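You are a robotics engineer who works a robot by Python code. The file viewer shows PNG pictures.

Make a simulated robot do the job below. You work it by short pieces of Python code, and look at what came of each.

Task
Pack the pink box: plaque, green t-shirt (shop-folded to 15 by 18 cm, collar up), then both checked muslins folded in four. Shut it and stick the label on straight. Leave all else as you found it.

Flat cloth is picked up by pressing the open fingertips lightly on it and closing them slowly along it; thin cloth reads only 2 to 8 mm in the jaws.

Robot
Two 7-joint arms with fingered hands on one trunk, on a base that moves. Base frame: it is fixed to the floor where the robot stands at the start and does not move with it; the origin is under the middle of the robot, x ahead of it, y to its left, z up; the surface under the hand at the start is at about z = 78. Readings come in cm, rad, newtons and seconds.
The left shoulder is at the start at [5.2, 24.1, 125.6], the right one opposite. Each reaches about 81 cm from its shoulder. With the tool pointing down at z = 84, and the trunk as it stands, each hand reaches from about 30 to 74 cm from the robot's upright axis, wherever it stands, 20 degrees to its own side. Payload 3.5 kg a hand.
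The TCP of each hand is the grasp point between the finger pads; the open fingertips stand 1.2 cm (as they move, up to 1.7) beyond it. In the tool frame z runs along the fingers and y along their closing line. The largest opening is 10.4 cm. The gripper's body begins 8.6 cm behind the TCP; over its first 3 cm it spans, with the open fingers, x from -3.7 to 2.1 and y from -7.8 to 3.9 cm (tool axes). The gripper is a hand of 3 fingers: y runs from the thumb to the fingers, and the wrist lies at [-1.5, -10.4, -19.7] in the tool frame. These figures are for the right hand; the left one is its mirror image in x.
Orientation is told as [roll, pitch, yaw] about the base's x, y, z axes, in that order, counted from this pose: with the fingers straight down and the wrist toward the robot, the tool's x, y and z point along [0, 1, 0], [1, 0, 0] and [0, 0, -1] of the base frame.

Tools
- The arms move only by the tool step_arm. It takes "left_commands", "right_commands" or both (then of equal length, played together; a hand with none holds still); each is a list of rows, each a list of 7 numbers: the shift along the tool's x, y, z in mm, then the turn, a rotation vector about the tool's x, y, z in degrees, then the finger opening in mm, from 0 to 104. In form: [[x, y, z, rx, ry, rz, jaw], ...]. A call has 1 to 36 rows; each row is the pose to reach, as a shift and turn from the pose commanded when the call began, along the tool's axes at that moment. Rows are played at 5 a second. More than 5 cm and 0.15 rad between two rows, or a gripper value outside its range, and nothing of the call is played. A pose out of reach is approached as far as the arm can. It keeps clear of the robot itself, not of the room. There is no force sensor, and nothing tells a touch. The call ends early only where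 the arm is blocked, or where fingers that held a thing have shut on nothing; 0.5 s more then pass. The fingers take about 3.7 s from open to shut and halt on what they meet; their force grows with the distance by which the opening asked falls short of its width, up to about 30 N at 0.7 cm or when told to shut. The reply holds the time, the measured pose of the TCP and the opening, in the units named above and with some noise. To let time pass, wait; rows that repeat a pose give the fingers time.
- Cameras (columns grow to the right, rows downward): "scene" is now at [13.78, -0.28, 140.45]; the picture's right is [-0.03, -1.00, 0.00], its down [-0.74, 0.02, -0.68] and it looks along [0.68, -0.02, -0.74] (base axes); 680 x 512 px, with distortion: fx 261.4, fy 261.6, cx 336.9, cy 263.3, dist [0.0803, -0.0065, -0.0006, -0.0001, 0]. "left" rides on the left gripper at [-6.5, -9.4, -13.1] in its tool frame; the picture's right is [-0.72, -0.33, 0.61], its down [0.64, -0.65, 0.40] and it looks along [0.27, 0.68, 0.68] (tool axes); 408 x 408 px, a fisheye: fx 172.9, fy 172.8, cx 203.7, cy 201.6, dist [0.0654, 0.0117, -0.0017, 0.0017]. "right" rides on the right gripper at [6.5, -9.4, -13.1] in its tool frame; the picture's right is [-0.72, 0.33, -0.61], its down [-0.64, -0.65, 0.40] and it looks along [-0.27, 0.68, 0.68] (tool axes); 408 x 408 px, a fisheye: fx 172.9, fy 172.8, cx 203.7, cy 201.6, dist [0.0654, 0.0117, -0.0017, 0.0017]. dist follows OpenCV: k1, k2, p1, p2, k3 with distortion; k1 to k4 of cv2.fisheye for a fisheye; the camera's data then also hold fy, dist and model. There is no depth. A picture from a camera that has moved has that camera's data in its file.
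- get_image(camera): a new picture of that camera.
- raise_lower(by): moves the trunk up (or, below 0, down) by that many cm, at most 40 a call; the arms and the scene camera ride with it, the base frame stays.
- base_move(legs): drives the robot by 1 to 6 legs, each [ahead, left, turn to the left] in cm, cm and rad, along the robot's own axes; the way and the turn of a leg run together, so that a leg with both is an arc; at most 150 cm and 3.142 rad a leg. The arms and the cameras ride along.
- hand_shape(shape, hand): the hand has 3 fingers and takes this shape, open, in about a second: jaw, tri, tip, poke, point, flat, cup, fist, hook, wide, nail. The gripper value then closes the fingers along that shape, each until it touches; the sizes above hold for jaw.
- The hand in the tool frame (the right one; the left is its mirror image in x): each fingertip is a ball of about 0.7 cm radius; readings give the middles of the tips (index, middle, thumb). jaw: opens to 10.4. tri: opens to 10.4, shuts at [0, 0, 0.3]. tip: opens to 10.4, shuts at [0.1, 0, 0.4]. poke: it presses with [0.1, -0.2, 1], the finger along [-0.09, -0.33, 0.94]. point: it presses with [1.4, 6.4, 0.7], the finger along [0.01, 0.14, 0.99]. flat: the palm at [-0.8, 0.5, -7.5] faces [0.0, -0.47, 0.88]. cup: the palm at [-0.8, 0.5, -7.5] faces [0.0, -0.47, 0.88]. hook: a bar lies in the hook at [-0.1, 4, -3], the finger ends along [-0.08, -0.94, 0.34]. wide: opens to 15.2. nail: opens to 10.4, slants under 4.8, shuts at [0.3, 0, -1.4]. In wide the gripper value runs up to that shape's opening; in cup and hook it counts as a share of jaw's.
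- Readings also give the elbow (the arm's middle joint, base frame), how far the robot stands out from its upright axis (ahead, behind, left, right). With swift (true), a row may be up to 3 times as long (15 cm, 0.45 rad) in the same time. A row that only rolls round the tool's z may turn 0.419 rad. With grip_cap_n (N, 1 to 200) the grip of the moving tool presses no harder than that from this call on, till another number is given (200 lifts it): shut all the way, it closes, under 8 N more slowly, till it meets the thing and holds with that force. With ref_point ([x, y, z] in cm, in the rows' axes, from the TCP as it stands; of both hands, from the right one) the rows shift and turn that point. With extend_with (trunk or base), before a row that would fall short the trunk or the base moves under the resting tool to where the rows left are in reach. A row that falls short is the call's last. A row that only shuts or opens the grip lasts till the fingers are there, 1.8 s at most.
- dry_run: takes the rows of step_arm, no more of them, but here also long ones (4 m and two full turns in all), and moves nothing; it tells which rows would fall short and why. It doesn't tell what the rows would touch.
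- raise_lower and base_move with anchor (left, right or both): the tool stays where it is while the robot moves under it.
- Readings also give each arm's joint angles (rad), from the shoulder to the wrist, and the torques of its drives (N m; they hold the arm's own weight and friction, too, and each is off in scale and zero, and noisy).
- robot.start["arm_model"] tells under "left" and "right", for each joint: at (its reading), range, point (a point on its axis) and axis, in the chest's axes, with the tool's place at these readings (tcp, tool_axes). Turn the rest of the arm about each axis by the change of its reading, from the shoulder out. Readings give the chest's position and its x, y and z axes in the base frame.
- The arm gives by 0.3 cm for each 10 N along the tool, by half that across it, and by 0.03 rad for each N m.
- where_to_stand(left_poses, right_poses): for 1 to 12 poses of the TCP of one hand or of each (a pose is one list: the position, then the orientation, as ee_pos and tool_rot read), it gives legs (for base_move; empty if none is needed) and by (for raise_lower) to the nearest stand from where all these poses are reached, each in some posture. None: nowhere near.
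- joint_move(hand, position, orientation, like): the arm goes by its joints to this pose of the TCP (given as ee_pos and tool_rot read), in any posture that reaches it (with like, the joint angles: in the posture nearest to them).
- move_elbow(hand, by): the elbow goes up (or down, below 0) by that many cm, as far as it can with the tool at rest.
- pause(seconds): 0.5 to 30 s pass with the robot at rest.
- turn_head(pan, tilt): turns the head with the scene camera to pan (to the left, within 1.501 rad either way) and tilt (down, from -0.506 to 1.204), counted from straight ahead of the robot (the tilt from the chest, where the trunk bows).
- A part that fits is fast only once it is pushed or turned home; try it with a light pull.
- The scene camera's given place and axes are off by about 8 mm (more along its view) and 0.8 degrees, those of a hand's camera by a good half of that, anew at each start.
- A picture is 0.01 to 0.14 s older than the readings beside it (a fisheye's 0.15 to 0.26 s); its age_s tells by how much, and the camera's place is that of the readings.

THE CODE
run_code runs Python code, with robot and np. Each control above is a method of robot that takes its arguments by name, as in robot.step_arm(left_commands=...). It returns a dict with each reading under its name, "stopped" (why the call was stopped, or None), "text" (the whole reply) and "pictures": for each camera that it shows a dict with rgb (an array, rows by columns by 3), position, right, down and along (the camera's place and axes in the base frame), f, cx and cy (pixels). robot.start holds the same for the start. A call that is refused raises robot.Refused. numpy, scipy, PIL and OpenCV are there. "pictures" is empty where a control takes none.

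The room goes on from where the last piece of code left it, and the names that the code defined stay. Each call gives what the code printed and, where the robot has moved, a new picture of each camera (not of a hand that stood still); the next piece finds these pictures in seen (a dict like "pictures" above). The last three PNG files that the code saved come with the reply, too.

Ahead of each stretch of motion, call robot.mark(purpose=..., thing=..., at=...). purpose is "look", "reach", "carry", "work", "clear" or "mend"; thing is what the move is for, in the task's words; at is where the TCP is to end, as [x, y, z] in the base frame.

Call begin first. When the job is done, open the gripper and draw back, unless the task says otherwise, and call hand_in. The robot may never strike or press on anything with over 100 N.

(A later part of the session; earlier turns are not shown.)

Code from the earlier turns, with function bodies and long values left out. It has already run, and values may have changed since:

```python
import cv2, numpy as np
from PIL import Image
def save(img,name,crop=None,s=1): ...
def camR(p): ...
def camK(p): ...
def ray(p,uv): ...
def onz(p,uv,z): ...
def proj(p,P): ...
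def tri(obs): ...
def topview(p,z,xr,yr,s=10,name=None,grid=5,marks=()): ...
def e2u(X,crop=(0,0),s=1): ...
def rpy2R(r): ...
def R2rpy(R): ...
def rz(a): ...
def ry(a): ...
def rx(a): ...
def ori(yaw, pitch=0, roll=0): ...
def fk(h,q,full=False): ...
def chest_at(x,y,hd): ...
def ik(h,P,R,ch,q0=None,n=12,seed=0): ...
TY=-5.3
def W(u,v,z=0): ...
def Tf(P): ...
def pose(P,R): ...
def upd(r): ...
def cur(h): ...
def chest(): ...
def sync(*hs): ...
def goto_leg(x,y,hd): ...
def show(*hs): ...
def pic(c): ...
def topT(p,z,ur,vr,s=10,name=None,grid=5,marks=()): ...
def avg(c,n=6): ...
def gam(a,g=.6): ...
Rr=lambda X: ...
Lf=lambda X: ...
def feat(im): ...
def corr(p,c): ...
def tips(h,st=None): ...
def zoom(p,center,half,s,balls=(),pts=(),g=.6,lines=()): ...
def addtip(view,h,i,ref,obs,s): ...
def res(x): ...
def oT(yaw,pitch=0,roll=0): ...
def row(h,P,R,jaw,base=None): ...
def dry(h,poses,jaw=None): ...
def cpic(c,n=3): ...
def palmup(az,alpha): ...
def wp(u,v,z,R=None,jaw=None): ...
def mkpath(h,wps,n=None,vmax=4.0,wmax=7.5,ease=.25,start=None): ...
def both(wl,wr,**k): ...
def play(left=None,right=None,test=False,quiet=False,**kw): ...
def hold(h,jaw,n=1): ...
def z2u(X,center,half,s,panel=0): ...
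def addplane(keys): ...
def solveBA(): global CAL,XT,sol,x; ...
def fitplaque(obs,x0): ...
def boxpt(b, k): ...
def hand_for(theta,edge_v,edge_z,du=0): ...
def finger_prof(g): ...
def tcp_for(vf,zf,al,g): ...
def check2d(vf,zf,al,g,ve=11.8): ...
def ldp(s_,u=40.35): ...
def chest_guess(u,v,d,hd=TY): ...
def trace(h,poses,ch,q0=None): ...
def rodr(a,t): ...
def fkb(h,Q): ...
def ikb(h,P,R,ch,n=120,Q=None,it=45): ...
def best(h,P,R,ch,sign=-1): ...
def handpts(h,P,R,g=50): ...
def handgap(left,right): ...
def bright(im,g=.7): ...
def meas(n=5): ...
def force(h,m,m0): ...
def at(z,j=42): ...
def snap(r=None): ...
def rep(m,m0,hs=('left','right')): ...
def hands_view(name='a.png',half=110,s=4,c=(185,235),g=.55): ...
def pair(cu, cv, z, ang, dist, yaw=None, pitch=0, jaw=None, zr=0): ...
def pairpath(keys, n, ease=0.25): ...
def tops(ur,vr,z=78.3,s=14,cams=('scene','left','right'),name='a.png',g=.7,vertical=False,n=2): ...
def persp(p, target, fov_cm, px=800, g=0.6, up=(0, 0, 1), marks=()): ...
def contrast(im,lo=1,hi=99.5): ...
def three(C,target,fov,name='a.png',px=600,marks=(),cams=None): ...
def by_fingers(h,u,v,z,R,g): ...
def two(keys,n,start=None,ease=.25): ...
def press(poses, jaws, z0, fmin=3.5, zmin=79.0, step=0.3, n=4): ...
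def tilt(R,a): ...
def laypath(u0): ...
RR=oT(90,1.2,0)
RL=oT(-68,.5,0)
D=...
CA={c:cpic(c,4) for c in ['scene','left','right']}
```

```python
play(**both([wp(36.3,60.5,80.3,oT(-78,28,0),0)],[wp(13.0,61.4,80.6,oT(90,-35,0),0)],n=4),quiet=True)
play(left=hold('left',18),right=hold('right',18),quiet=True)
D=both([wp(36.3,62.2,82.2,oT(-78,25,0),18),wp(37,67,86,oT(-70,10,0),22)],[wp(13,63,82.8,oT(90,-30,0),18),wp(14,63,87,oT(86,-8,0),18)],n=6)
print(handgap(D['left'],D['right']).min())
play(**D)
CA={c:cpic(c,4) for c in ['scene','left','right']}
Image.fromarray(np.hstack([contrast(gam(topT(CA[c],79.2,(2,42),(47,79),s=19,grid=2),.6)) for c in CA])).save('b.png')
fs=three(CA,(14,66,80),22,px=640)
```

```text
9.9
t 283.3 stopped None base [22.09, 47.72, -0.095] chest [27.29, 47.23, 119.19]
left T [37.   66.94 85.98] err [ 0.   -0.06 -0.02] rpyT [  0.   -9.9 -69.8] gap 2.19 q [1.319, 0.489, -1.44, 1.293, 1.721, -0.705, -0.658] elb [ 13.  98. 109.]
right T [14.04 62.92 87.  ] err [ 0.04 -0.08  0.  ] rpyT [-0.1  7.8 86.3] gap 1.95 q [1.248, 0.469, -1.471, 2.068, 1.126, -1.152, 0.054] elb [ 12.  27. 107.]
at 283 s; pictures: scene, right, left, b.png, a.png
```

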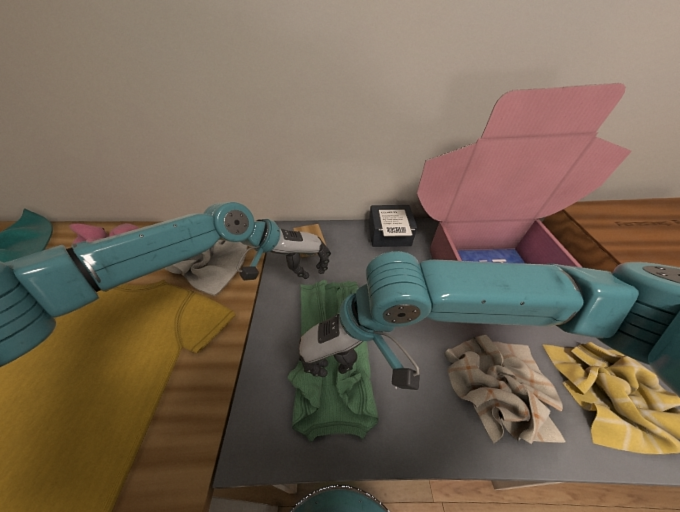

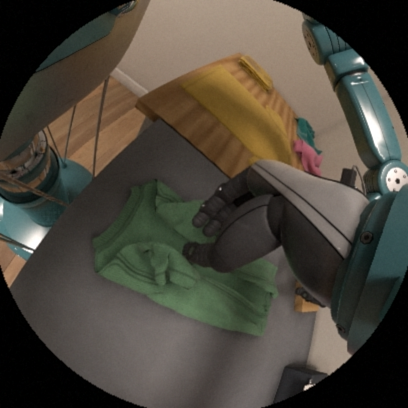

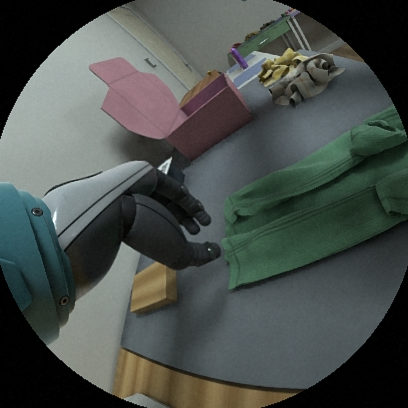

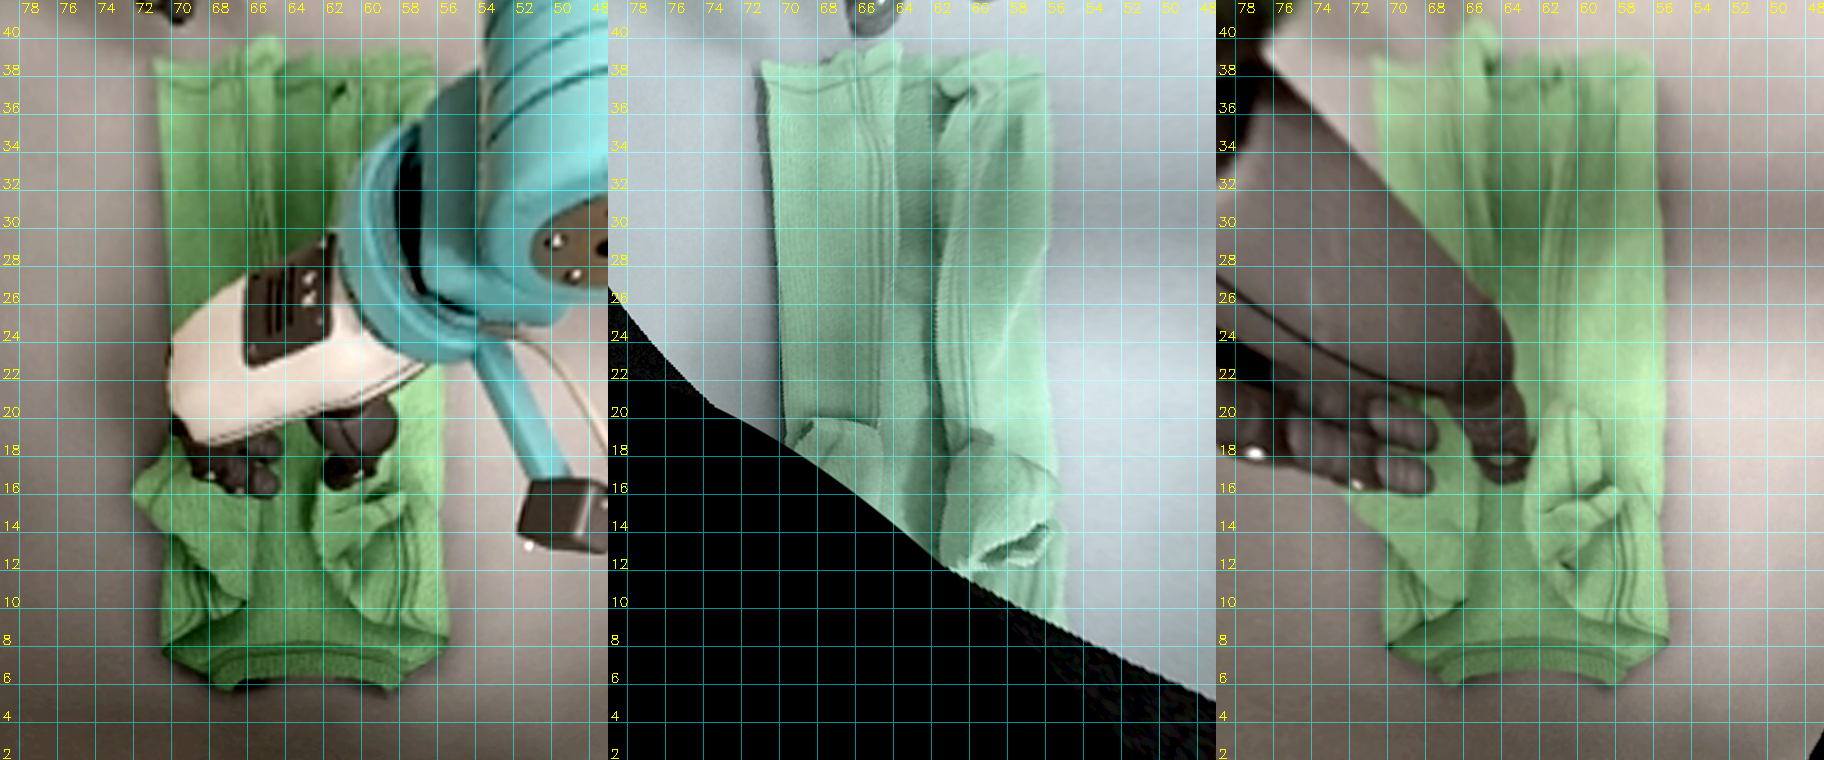

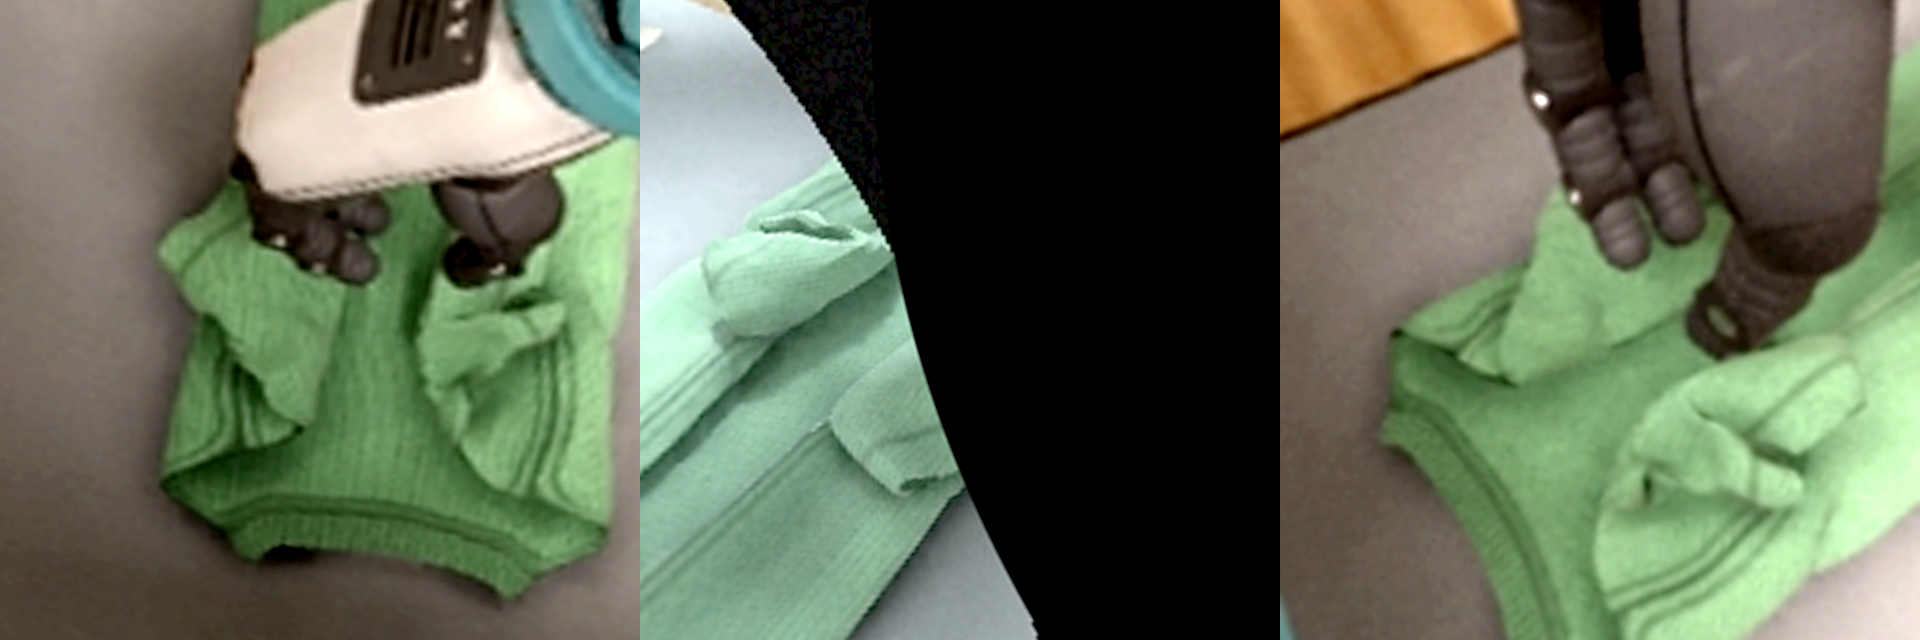

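```python
robot.mark(purpose='work',thing='green t-shirt',at=[float(x) for x in W(16,66,81)])
R=oT(86,-18,0); g=44
pr=mkpath('right',[by_fingers('right',15.6,73,84.5,R,g),by_fingers('right',15.8,73.6,80.3,R,g)],vmax=3)
st=pr[-1]
pr+=mkpath('right',[by_fingers('right',15.8,71,80.2,R,g),by_fingers('right',15.8,68.3,80.6,R,g),by_fingers('right',16.5,66.5,85,R,g)],start=st,vmax=1.8)
print(handgap(hold('left',22,len(pr)),pr).min())
if play(right=pr,test=True):
    play(right=pr,quiet=True)
    robot.mark(purpose='reach',thing='green t-shirt',at=[float(x) for x in W(37,57.6,83)])
    D=both([wp(37,68.6,83,oT(-50,.5,0),26)],[wp(26,58,88,oT(68,-5,0),34),wp(37,57.6,83,oT(50,1.2,0),26)])
    print(handgap(D['left'],D['right']))
    if play(**D,test=True) and handgap(D['left'],D['right']).min()>0.5: play(**D)
CA={c:cpic(c,4) for c in ['scene','left','right']}
Image.fromarray(np.hstack([contrast(gam(topT(CA[c],79.2,(2,42),(47,79),s=19,grid=2),.6)) for c in CA])).save('b.png')
```

```text
6.4
14 rows: every row is in reach
[8.  7.4 7.4 8.2 5.6 3.4 1.6 1.3 1.3]
9 rows: every row is in reach
t 289.3 stopped None base [22.09, 47.72, -0.095] chest [27.29, 47.23, 119.12]
left T [36.95 68.58 82.95] err [-0.05 -0.02 -0.05] rpyT [ -0.1  -0.3 -49.9] gap 2.58 q [1.405, 0.476, -1.639, 1.389, 1.255, -0.672, 0.129] elb [ 14.  98. 110.]
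right T [37.06 57.53 82.94] err [ 0.06 -0.07 -0.06] rpyT [ 0.1 -1.3 50. ] gap 2.48 q [1.203, 0.436, -1.321, 1.377, 1.101, -0.834, 0.03] elb [ 12.  28. 106.]
at 289 s; pictures: scene, right, left, b.png
```

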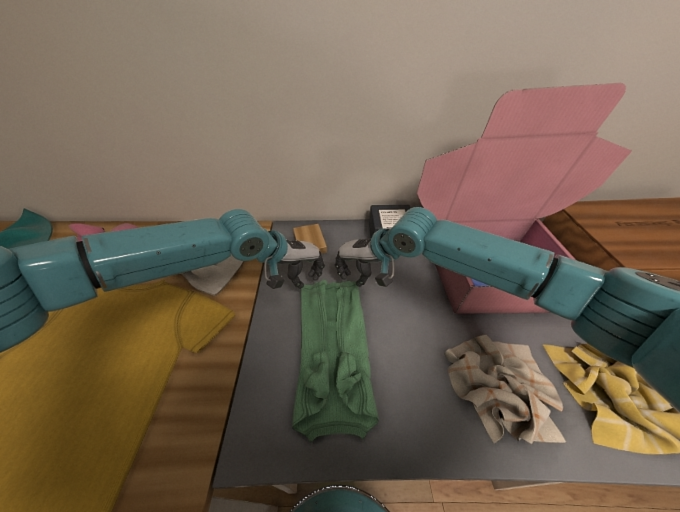

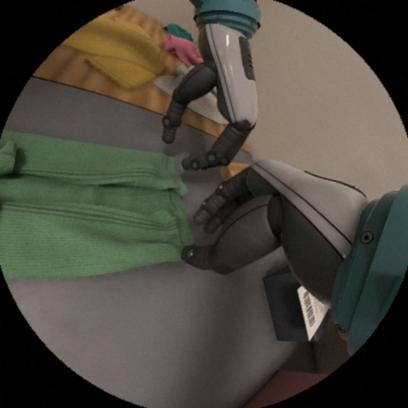

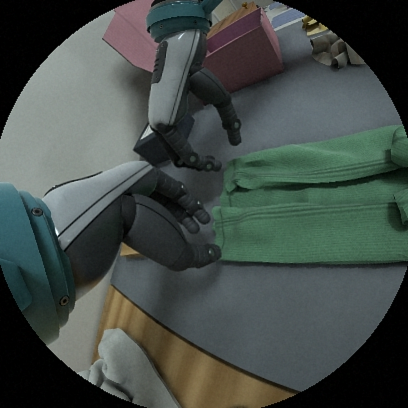

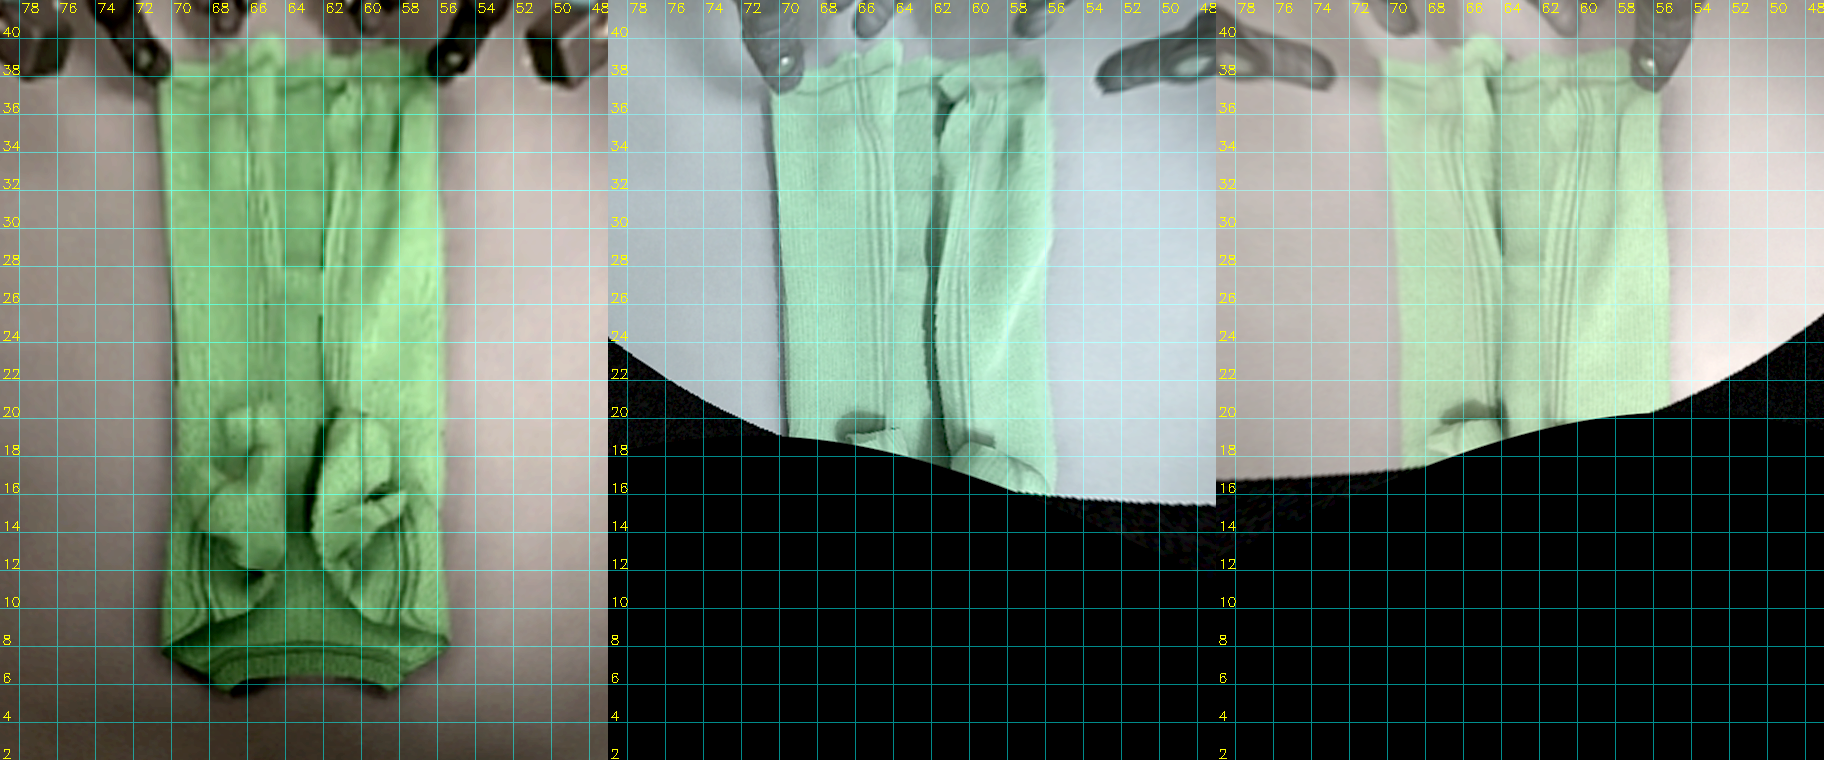

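```python
robot.mark(purpose='reach',thing='green t-shirt',at=[float(x) for x in W(37.5,68.7,79.2)])
b=W(-26,63)
r=upd(robot.base_move(legs=[goto_leg(b[0],b[1],np.radians(TY))],anchor='both')); print(r['stopped']); sync()
RL=oT(-48,.5,0); RR=oT(48,1.2,0)
def halfpath(start=None):
    keys=[(36,82,3),(31,88,8),(23.5,92.3,14),(16,88.5,18),(10.8,82,20)]
    wl=[wp(u,68.7,z,tilt(oT(-48),p),0) for u,z,p in keys]; wr=[wp(u,57.6,z,tilt(oT(48),p),0) for u,z,p in keys]
    return both(wl,wr,vmax=2.6)
ok=play(left=[wp(37.5,68.7,79,RL,24)],right=[wp(37.6,57.6,79,RR,24)],test=True) and play(**halfpath(),test=True)
if ok:
    press({'left':(37.5,68.7,RL),'right':(37.6,57.6,RR)},{'left':24,'right':24},{'left':79.25,'right':79.25},fmin=4,zmin=78.95,step=.15,n=4)
    play(left=hold('left',0),right=hold('right',0))
CA={c:cpic(c,4) for c in ['scene','left','right']}
fs=three(CA,(36,63,80),22,px=640)
```

```text
None
1 rows: every row is in reach
19 rows: every row is in reach
left z 79.25 lag 0.29; right z 79.25 lag 0.24; 
t 294.8 stopped None base [16.64, 48.72, -0.095] chest [21.72, 48.19, 119.12]
left T [37.46 68.72 79.35] err [-0.04  0.02  0.1 ] rpyT [  0.2  -0.6 -48.2] gap 0.0 q [1.318, 0.25, -1.531, 0.88, 1.487, -0.644, -0.288] elb [  9.  92. 107.]
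right T [37.61 57.66 79.53] err [0.01 0.06 0.28] rpyT [-0.1 -1.3 47.8] gap 0.0 q [1.208, 0.225, -1.262, 0.881, 1.269, -0.749, -0.311] elb [  8.  35. 105.]
at 297 s; pictures: scene, right, left, a.png
```

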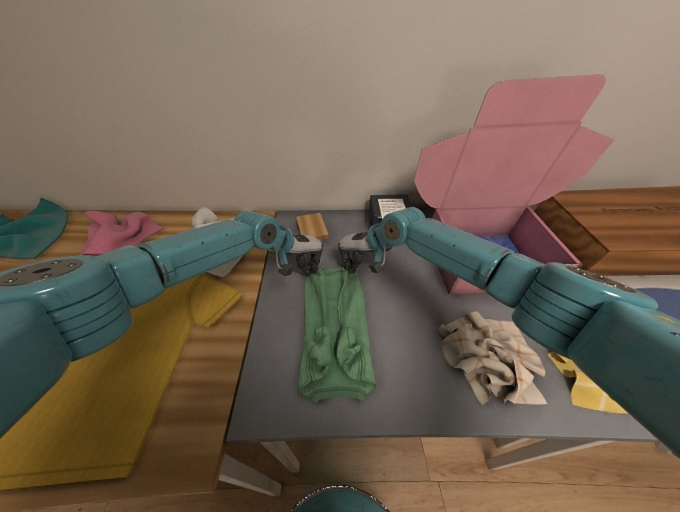

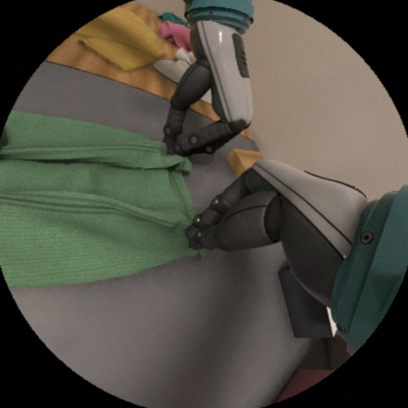

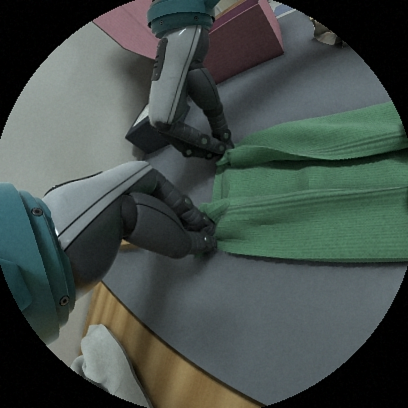

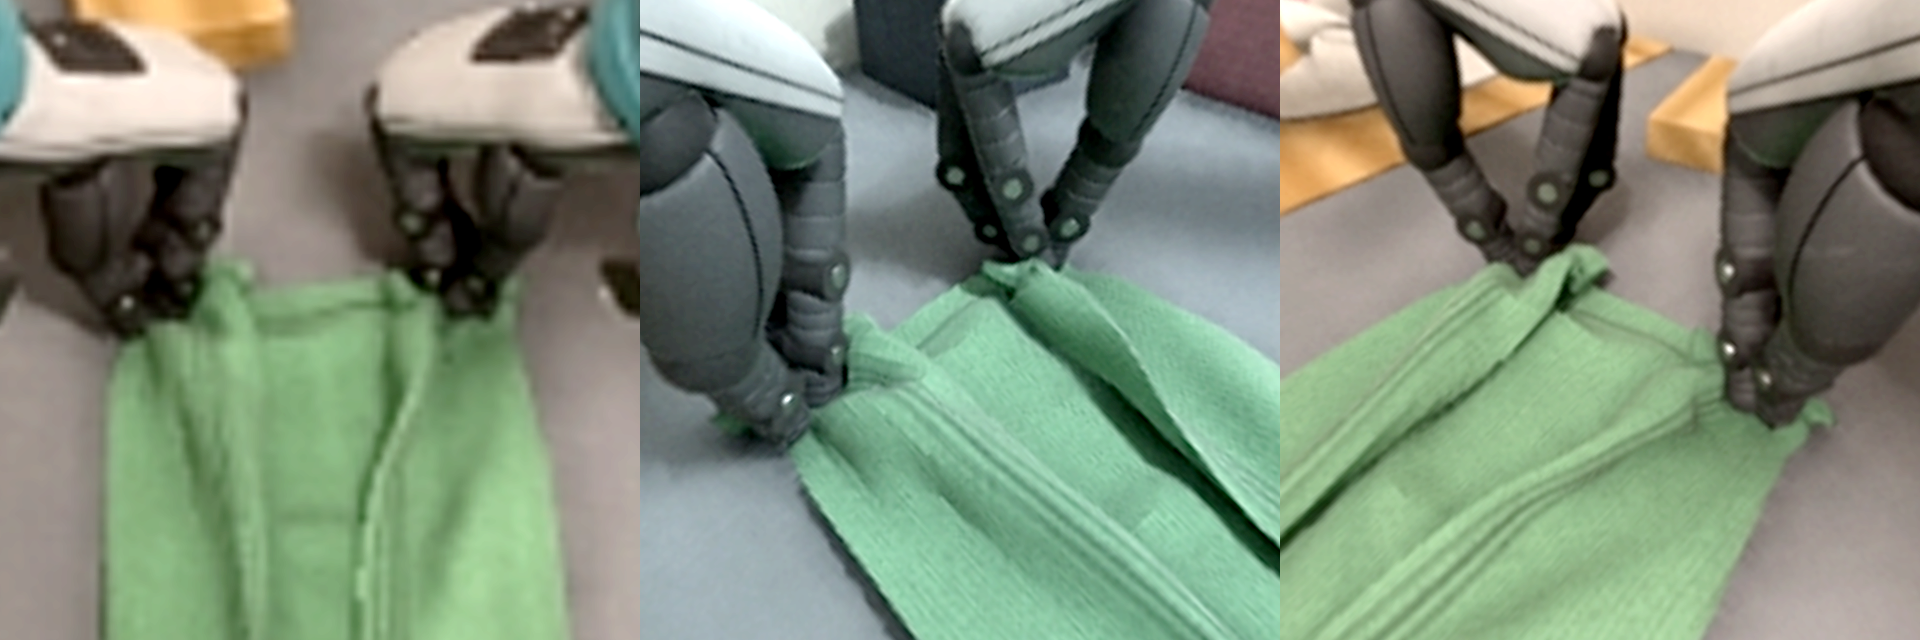

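```python
robot.mark(purpose='work',thing='green t-shirt',at=[float(x) for x in W(10.8,68.7,82)])
keys=[(36,82,3),(31,88,8),(24,92.3,14)]
D=both([wp(u,68.9,z,tilt(oT(-48),p),0) for u,z,p in keys],[wp(u,57.4,z,tilt(oT(48),p),0) for u,z,p in keys],vmax=2.6)
play(**D)
CA={c:cpic(c,4) for c in ['scene','left','right']}
fs=three(CA,(22,63,84),30,px=640)
```

```text
t 299.1 stopped None base [16.64, 48.72, -0.095] chest [21.77, 48.18, 119.13]
left T [23.97 68.93 92.31] err [-0.03  0.03  0.01] rpyT [ 10.6  -9.3 -48.8] gap 0.0 q [1.442, 0.702, -1.567, 2.063, 0.667, -0.941, 0.7] elb [  5. 104. 112.]
right T [24.01 57.4  92.27] err [ 0.01  0.   -0.03] rpyT [-10.5  -9.1  48.7] gap 0.0 q [1.183, 0.654, -1.265, 2.054, 0.661, -1.084, 0.497] elb [  4.  23. 107.]
at 300 s; pictures: scene, right, left, a.png
```

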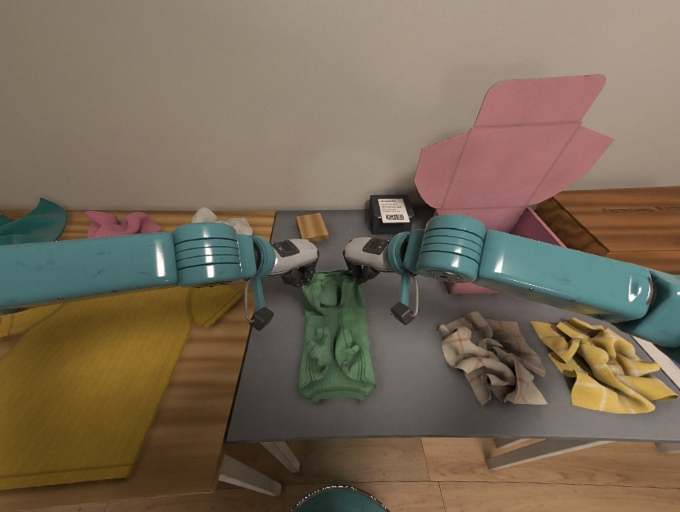

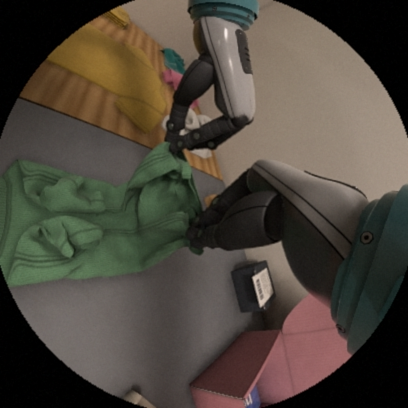

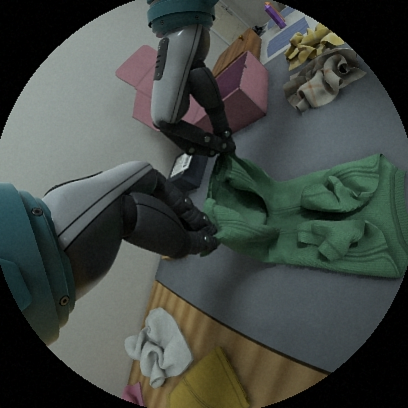

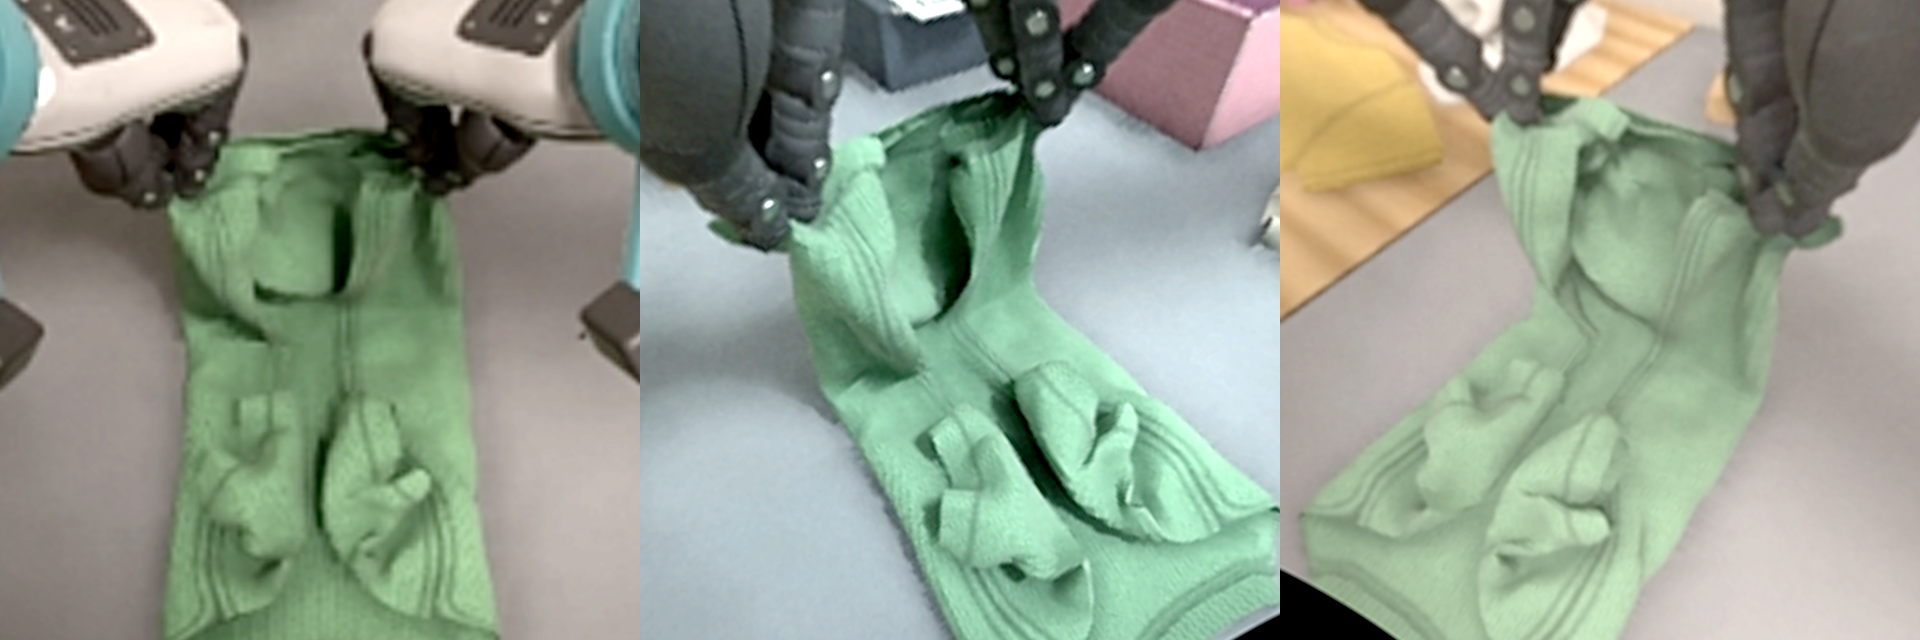

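```python
keys=[(16.5,88.5,18),(10.8,82.2,20)]
D=both([wp(u,68.9,z,tilt(oT(-48),p),0) for u,z,p in keys],[wp(u,57.4,z,tilt(oT(48),p),0) for u,z,p in keys],vmax=2.4)
play(**D)
CA={c:cpic(c,4) for c in ['scene','left','right']}
fs=three(CA,(14,63,80),28,px=640)
Image.fromarray(np.hstack([contrast(gam(topT(CA[c],79.0,(0,30),(48,78),s=20,grid=2),.6)) for c in CA])).save('b.png')
```

```text
t 302.1 stopped None base [16.64, 48.72, -0.095] chest [21.77, 48.17, 119.14]
left T [10.75 68.89 82.17] err [-0.05 -0.01 -0.03] rpyT [ 15.2 -13.2 -49.7] gap 0.0 q [0.993, 0.742, -1.724, 2.332, -0.122, -1.134, 0.97] elb [ -1. 105. 103.]
right T [10.79 57.4  82.15] err [-0.01  0.   -0.05] rpyT [-15.1 -13.3  49.9] gap 0.0 q [0.745, 0.737, -1.457, 2.327, -0.091, -1.11, 0.749] elb [-5. 21. 99.]
at 302 s; pictures: scene, right, left, a.png, b.png
```

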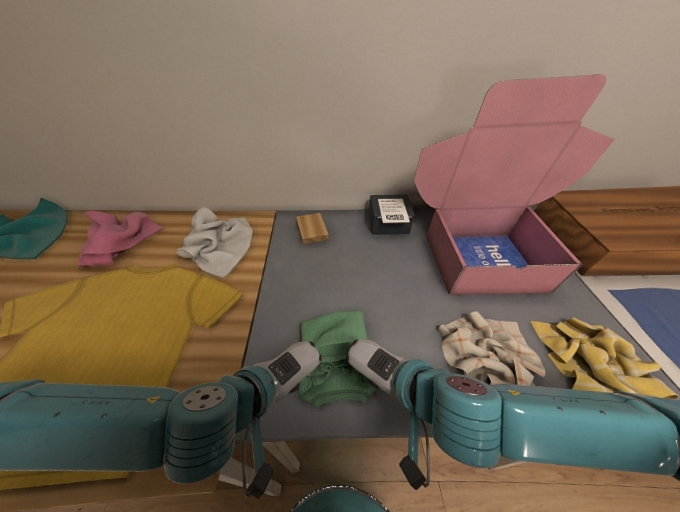

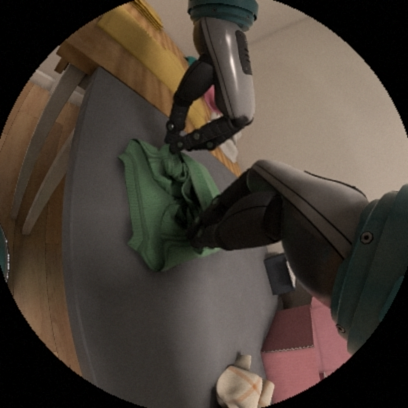

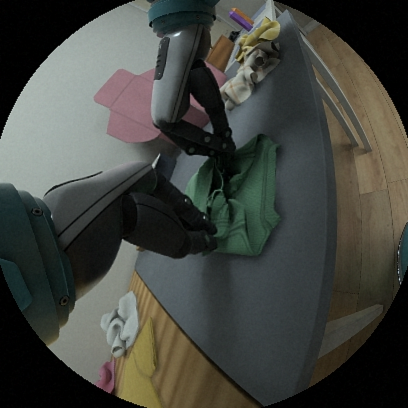

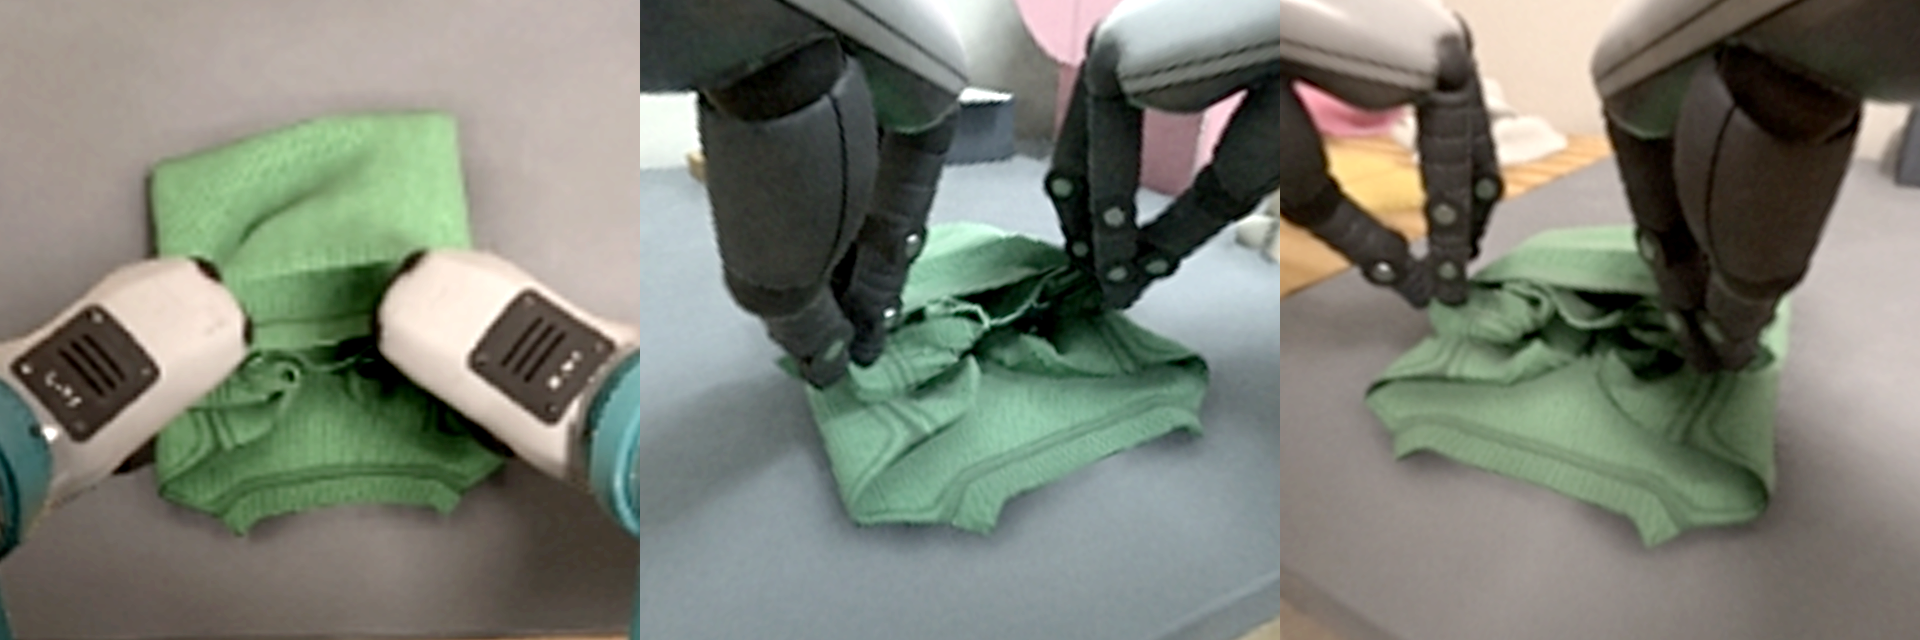

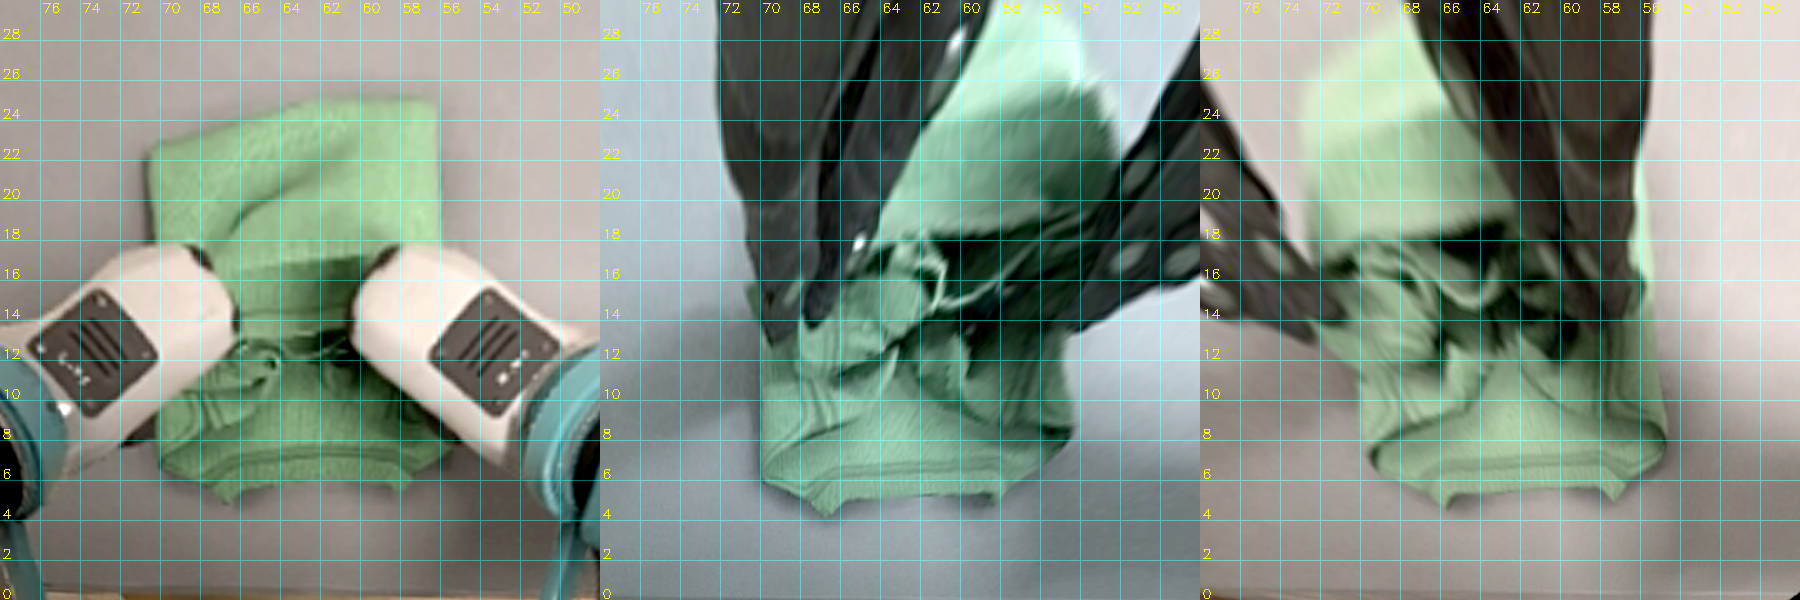

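```python
D=both([wp(10.6,68.9,85,tilt(oT(-48),17),0),wp(9.2,68.9,81.8,tilt(oT(-48),15),0)],[wp(10.2,57.4,86,tilt(oT(48),17),0),wp(8.2,57.4,81.8,tilt(oT(48),15),0)],n=8)
if play(**D,test=True): play(**D)
CA={c:cpic(c,4) for c in ['scene','left','right']}
fs=three(CA,(14,63,80),28,px=640)
Image.fromarray(np.hstack([contrast(gam(topT(CA[c],79.5,(0,30),(48,78),s=20,grid=2),.6)) for c in CA])).save('b.png')
```

```text
8 rows: every row is in reach
t 304.4 stopped None base [16.64, 48.72, -0.095] chest [21.8, 48.17, 119.06]
left T [ 9.13 68.92 81.77] err [-0.07  0.02 -0.03] rpyT [ 11.3  -9.8 -49. ] gap 0.0 q [1.012, 0.744, -1.726, 2.354, -0.017, -1.141, 0.972] elb [ -1. 105. 103.]
right T [ 8.17 57.44 81.75] err [-0.03  0.04 -0.05] rpyT [-11.2  -9.8  49.1] gap 0.0 q [0.738, 0.738, -1.468, 2.372, -0.019, -1.164, 0.756] elb [-5. 21. 99.]
at 305 s; pictures: scene, right, left, a.png, b.png
```

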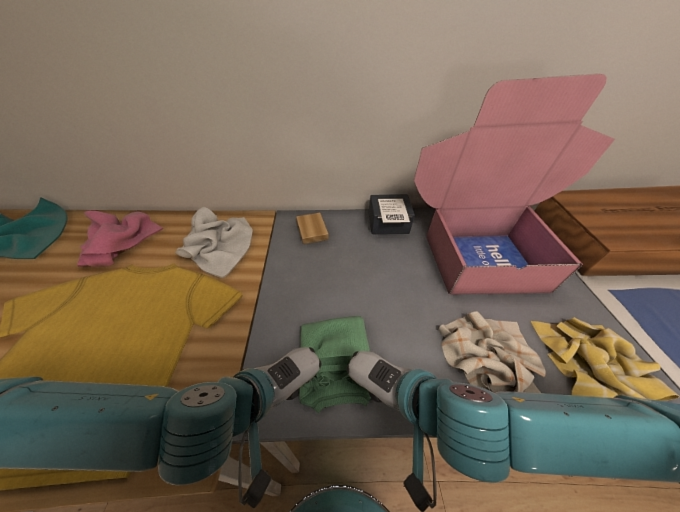

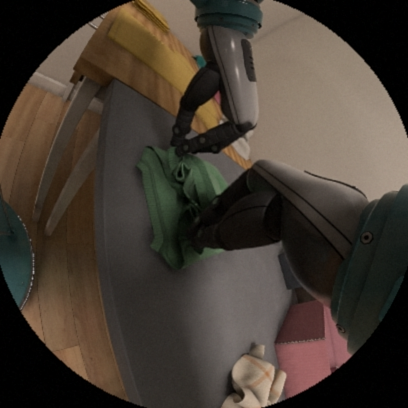

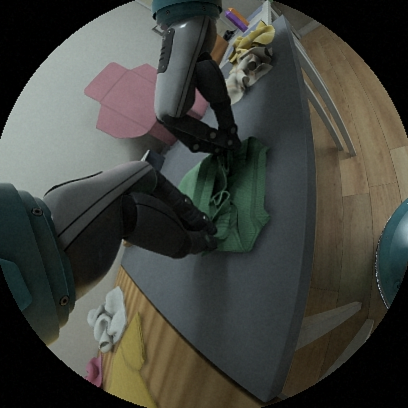

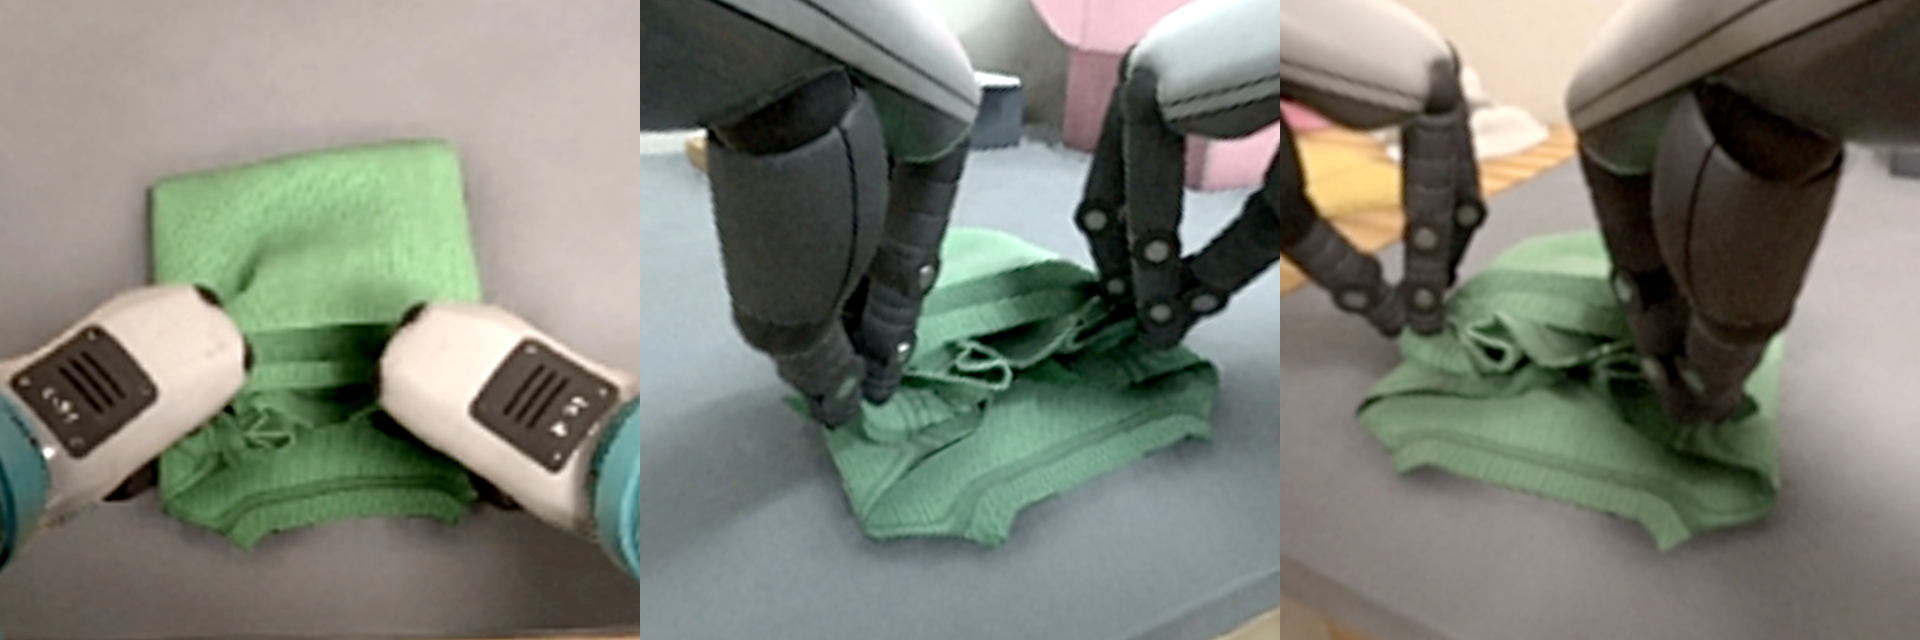

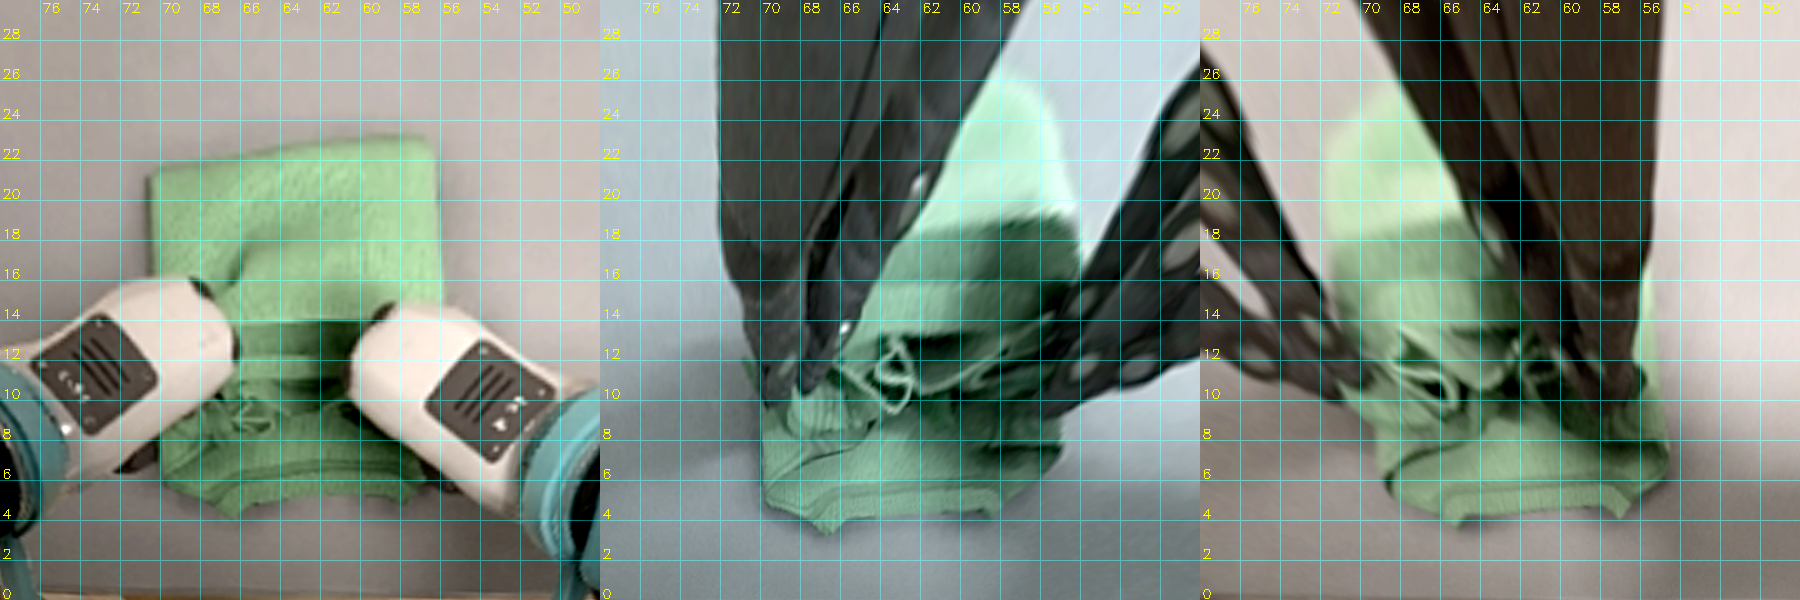

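```python
for ub in (-38,-44):
  for d in (7,16):
    ch=chest_guess(ub,63,d)
    print(ub,d,[ (yaw,p,round(best('right',W(-1.5,57.8,79),oT(yaw,p,0),ch)[0],2),round(best('right',W(-1.5,57.8,79),oT(yaw,p,0),ch,sign=1)[0],2)) for yaw in (40,55) for p in (45,60,70)])
for ub in (-19,):
  for d in (0,7,14):
    ch=chest_guess(ub,21.3,d)
    print(ub,d,[(round(best('right',W(u,15.8,z),tilt(oT(y),t),ch)[0],2)) for u,z,y,t in [(33,103,45,0),(33,92,45,0),(43,81.5,45,0),(43,81.5,45,-20),(43,81.5,35,-20)]])
```

```text
-38 7 [(40, 45, 0.32, 0.32), (40, 60, 0.35, 0.35), (40, 70, 0.39, 0.39), (55, 45, 0.57, 0.57), (55, 60, 0.5, 0.73), (55, 70, 0.41, 0.77)]
-38 16 [(40, 45, 0.11, 0.11), (40, 60, 0.23, 0.23), (40, 70, 0.29, 0.29), (55, 45, 0.18, 0.18), (55, 60, 0.37, 0.37), (55, 70, 0.45, 0.52)]
-44 7 [(40, 45, 0.62, 0.62), (40, 60, 0.54, 0.71), (40, 70, 0.4, 0.75), (55, 45, 0.72, 0.72), (55, 60, 0.53, 0.95), (55, 70, 0.41, 1.02)]
-44 16 [(40, 45, 0.23, 0.23), (40, 60, 0.41, 0.41), (40, 70, 0.56, 0.56), (55, 45, 0.33, 0.33), (55, 60, 0.37, 0.5), (55, 70, 0.24, 0.65)]
-19 0 [0.77, 0.88, 0.52, -1.44, -1.34]
-19 7 [0.67, 0.69, 0.74, -1.02, 0.46]
-19 14 [0.64, 0.56, 0.86, 0.65, 0.67]
at 305 s; pictures: none, as the robot has not moved
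```

```python
play(left=hold('left',20),right=hold('right',20),quiet=True)
robot.mark(purpose='reach',thing='green t-shirt',at=[float(x) for x in W(16,68.4,81)])
D=both([wp(8.4,69.3,84.5,tilt(oT(-48),10),20),wp(12,68.8,86.5,oT(-45),16),wp(16,68.4,86,oT(-42),12)],[wp(7.4,57,84.5,tilt(oT(48),10),20),wp(12,57.4,86.5,oT(45),16),wp(16,57.8,86,oT(42),12)],vmax=3)
print(handgap(D['left'],D['right']).min())
if play(**D,test=True): play(**D)
CA={c:cpic(c,4) for c in ['scene','left','right']}
fs=three(CA,(12,63,80),24,px=640)
Image.fromarray(np.hstack([contrast(gam(topT(CA[c],79.5,(0,30),(48,78),s=20,grid=2),.6)) for c in CA])).save('b.png')
```

```text
1.5
6 rows: every row is in reach
t 307.8 stopped None base [16.64, 48.72, -0.095] chest [21.78, 48.18, 119.11]
left T [15.95 68.42 85.99] err [-0.05  0.02 -0.01] rpyT [ -0.1   0.1 -42.1] gap 1.04 q [1.271, 0.684, -1.567, 2.149, 0.658, -1.073, 0.873] elb [  4. 104. 108.]
right T [16.01 57.82 85.96] err [ 0.01  0.02 -0.04] rpyT [-0.1 -0.1 42. ] gap 1.22 q [1.011, 0.646, -1.279, 2.145, 0.627, -1.206, 0.682] elb [  1.  23. 103.]
at 308 s; pictures: scene, right, left, a.png, b.png
```

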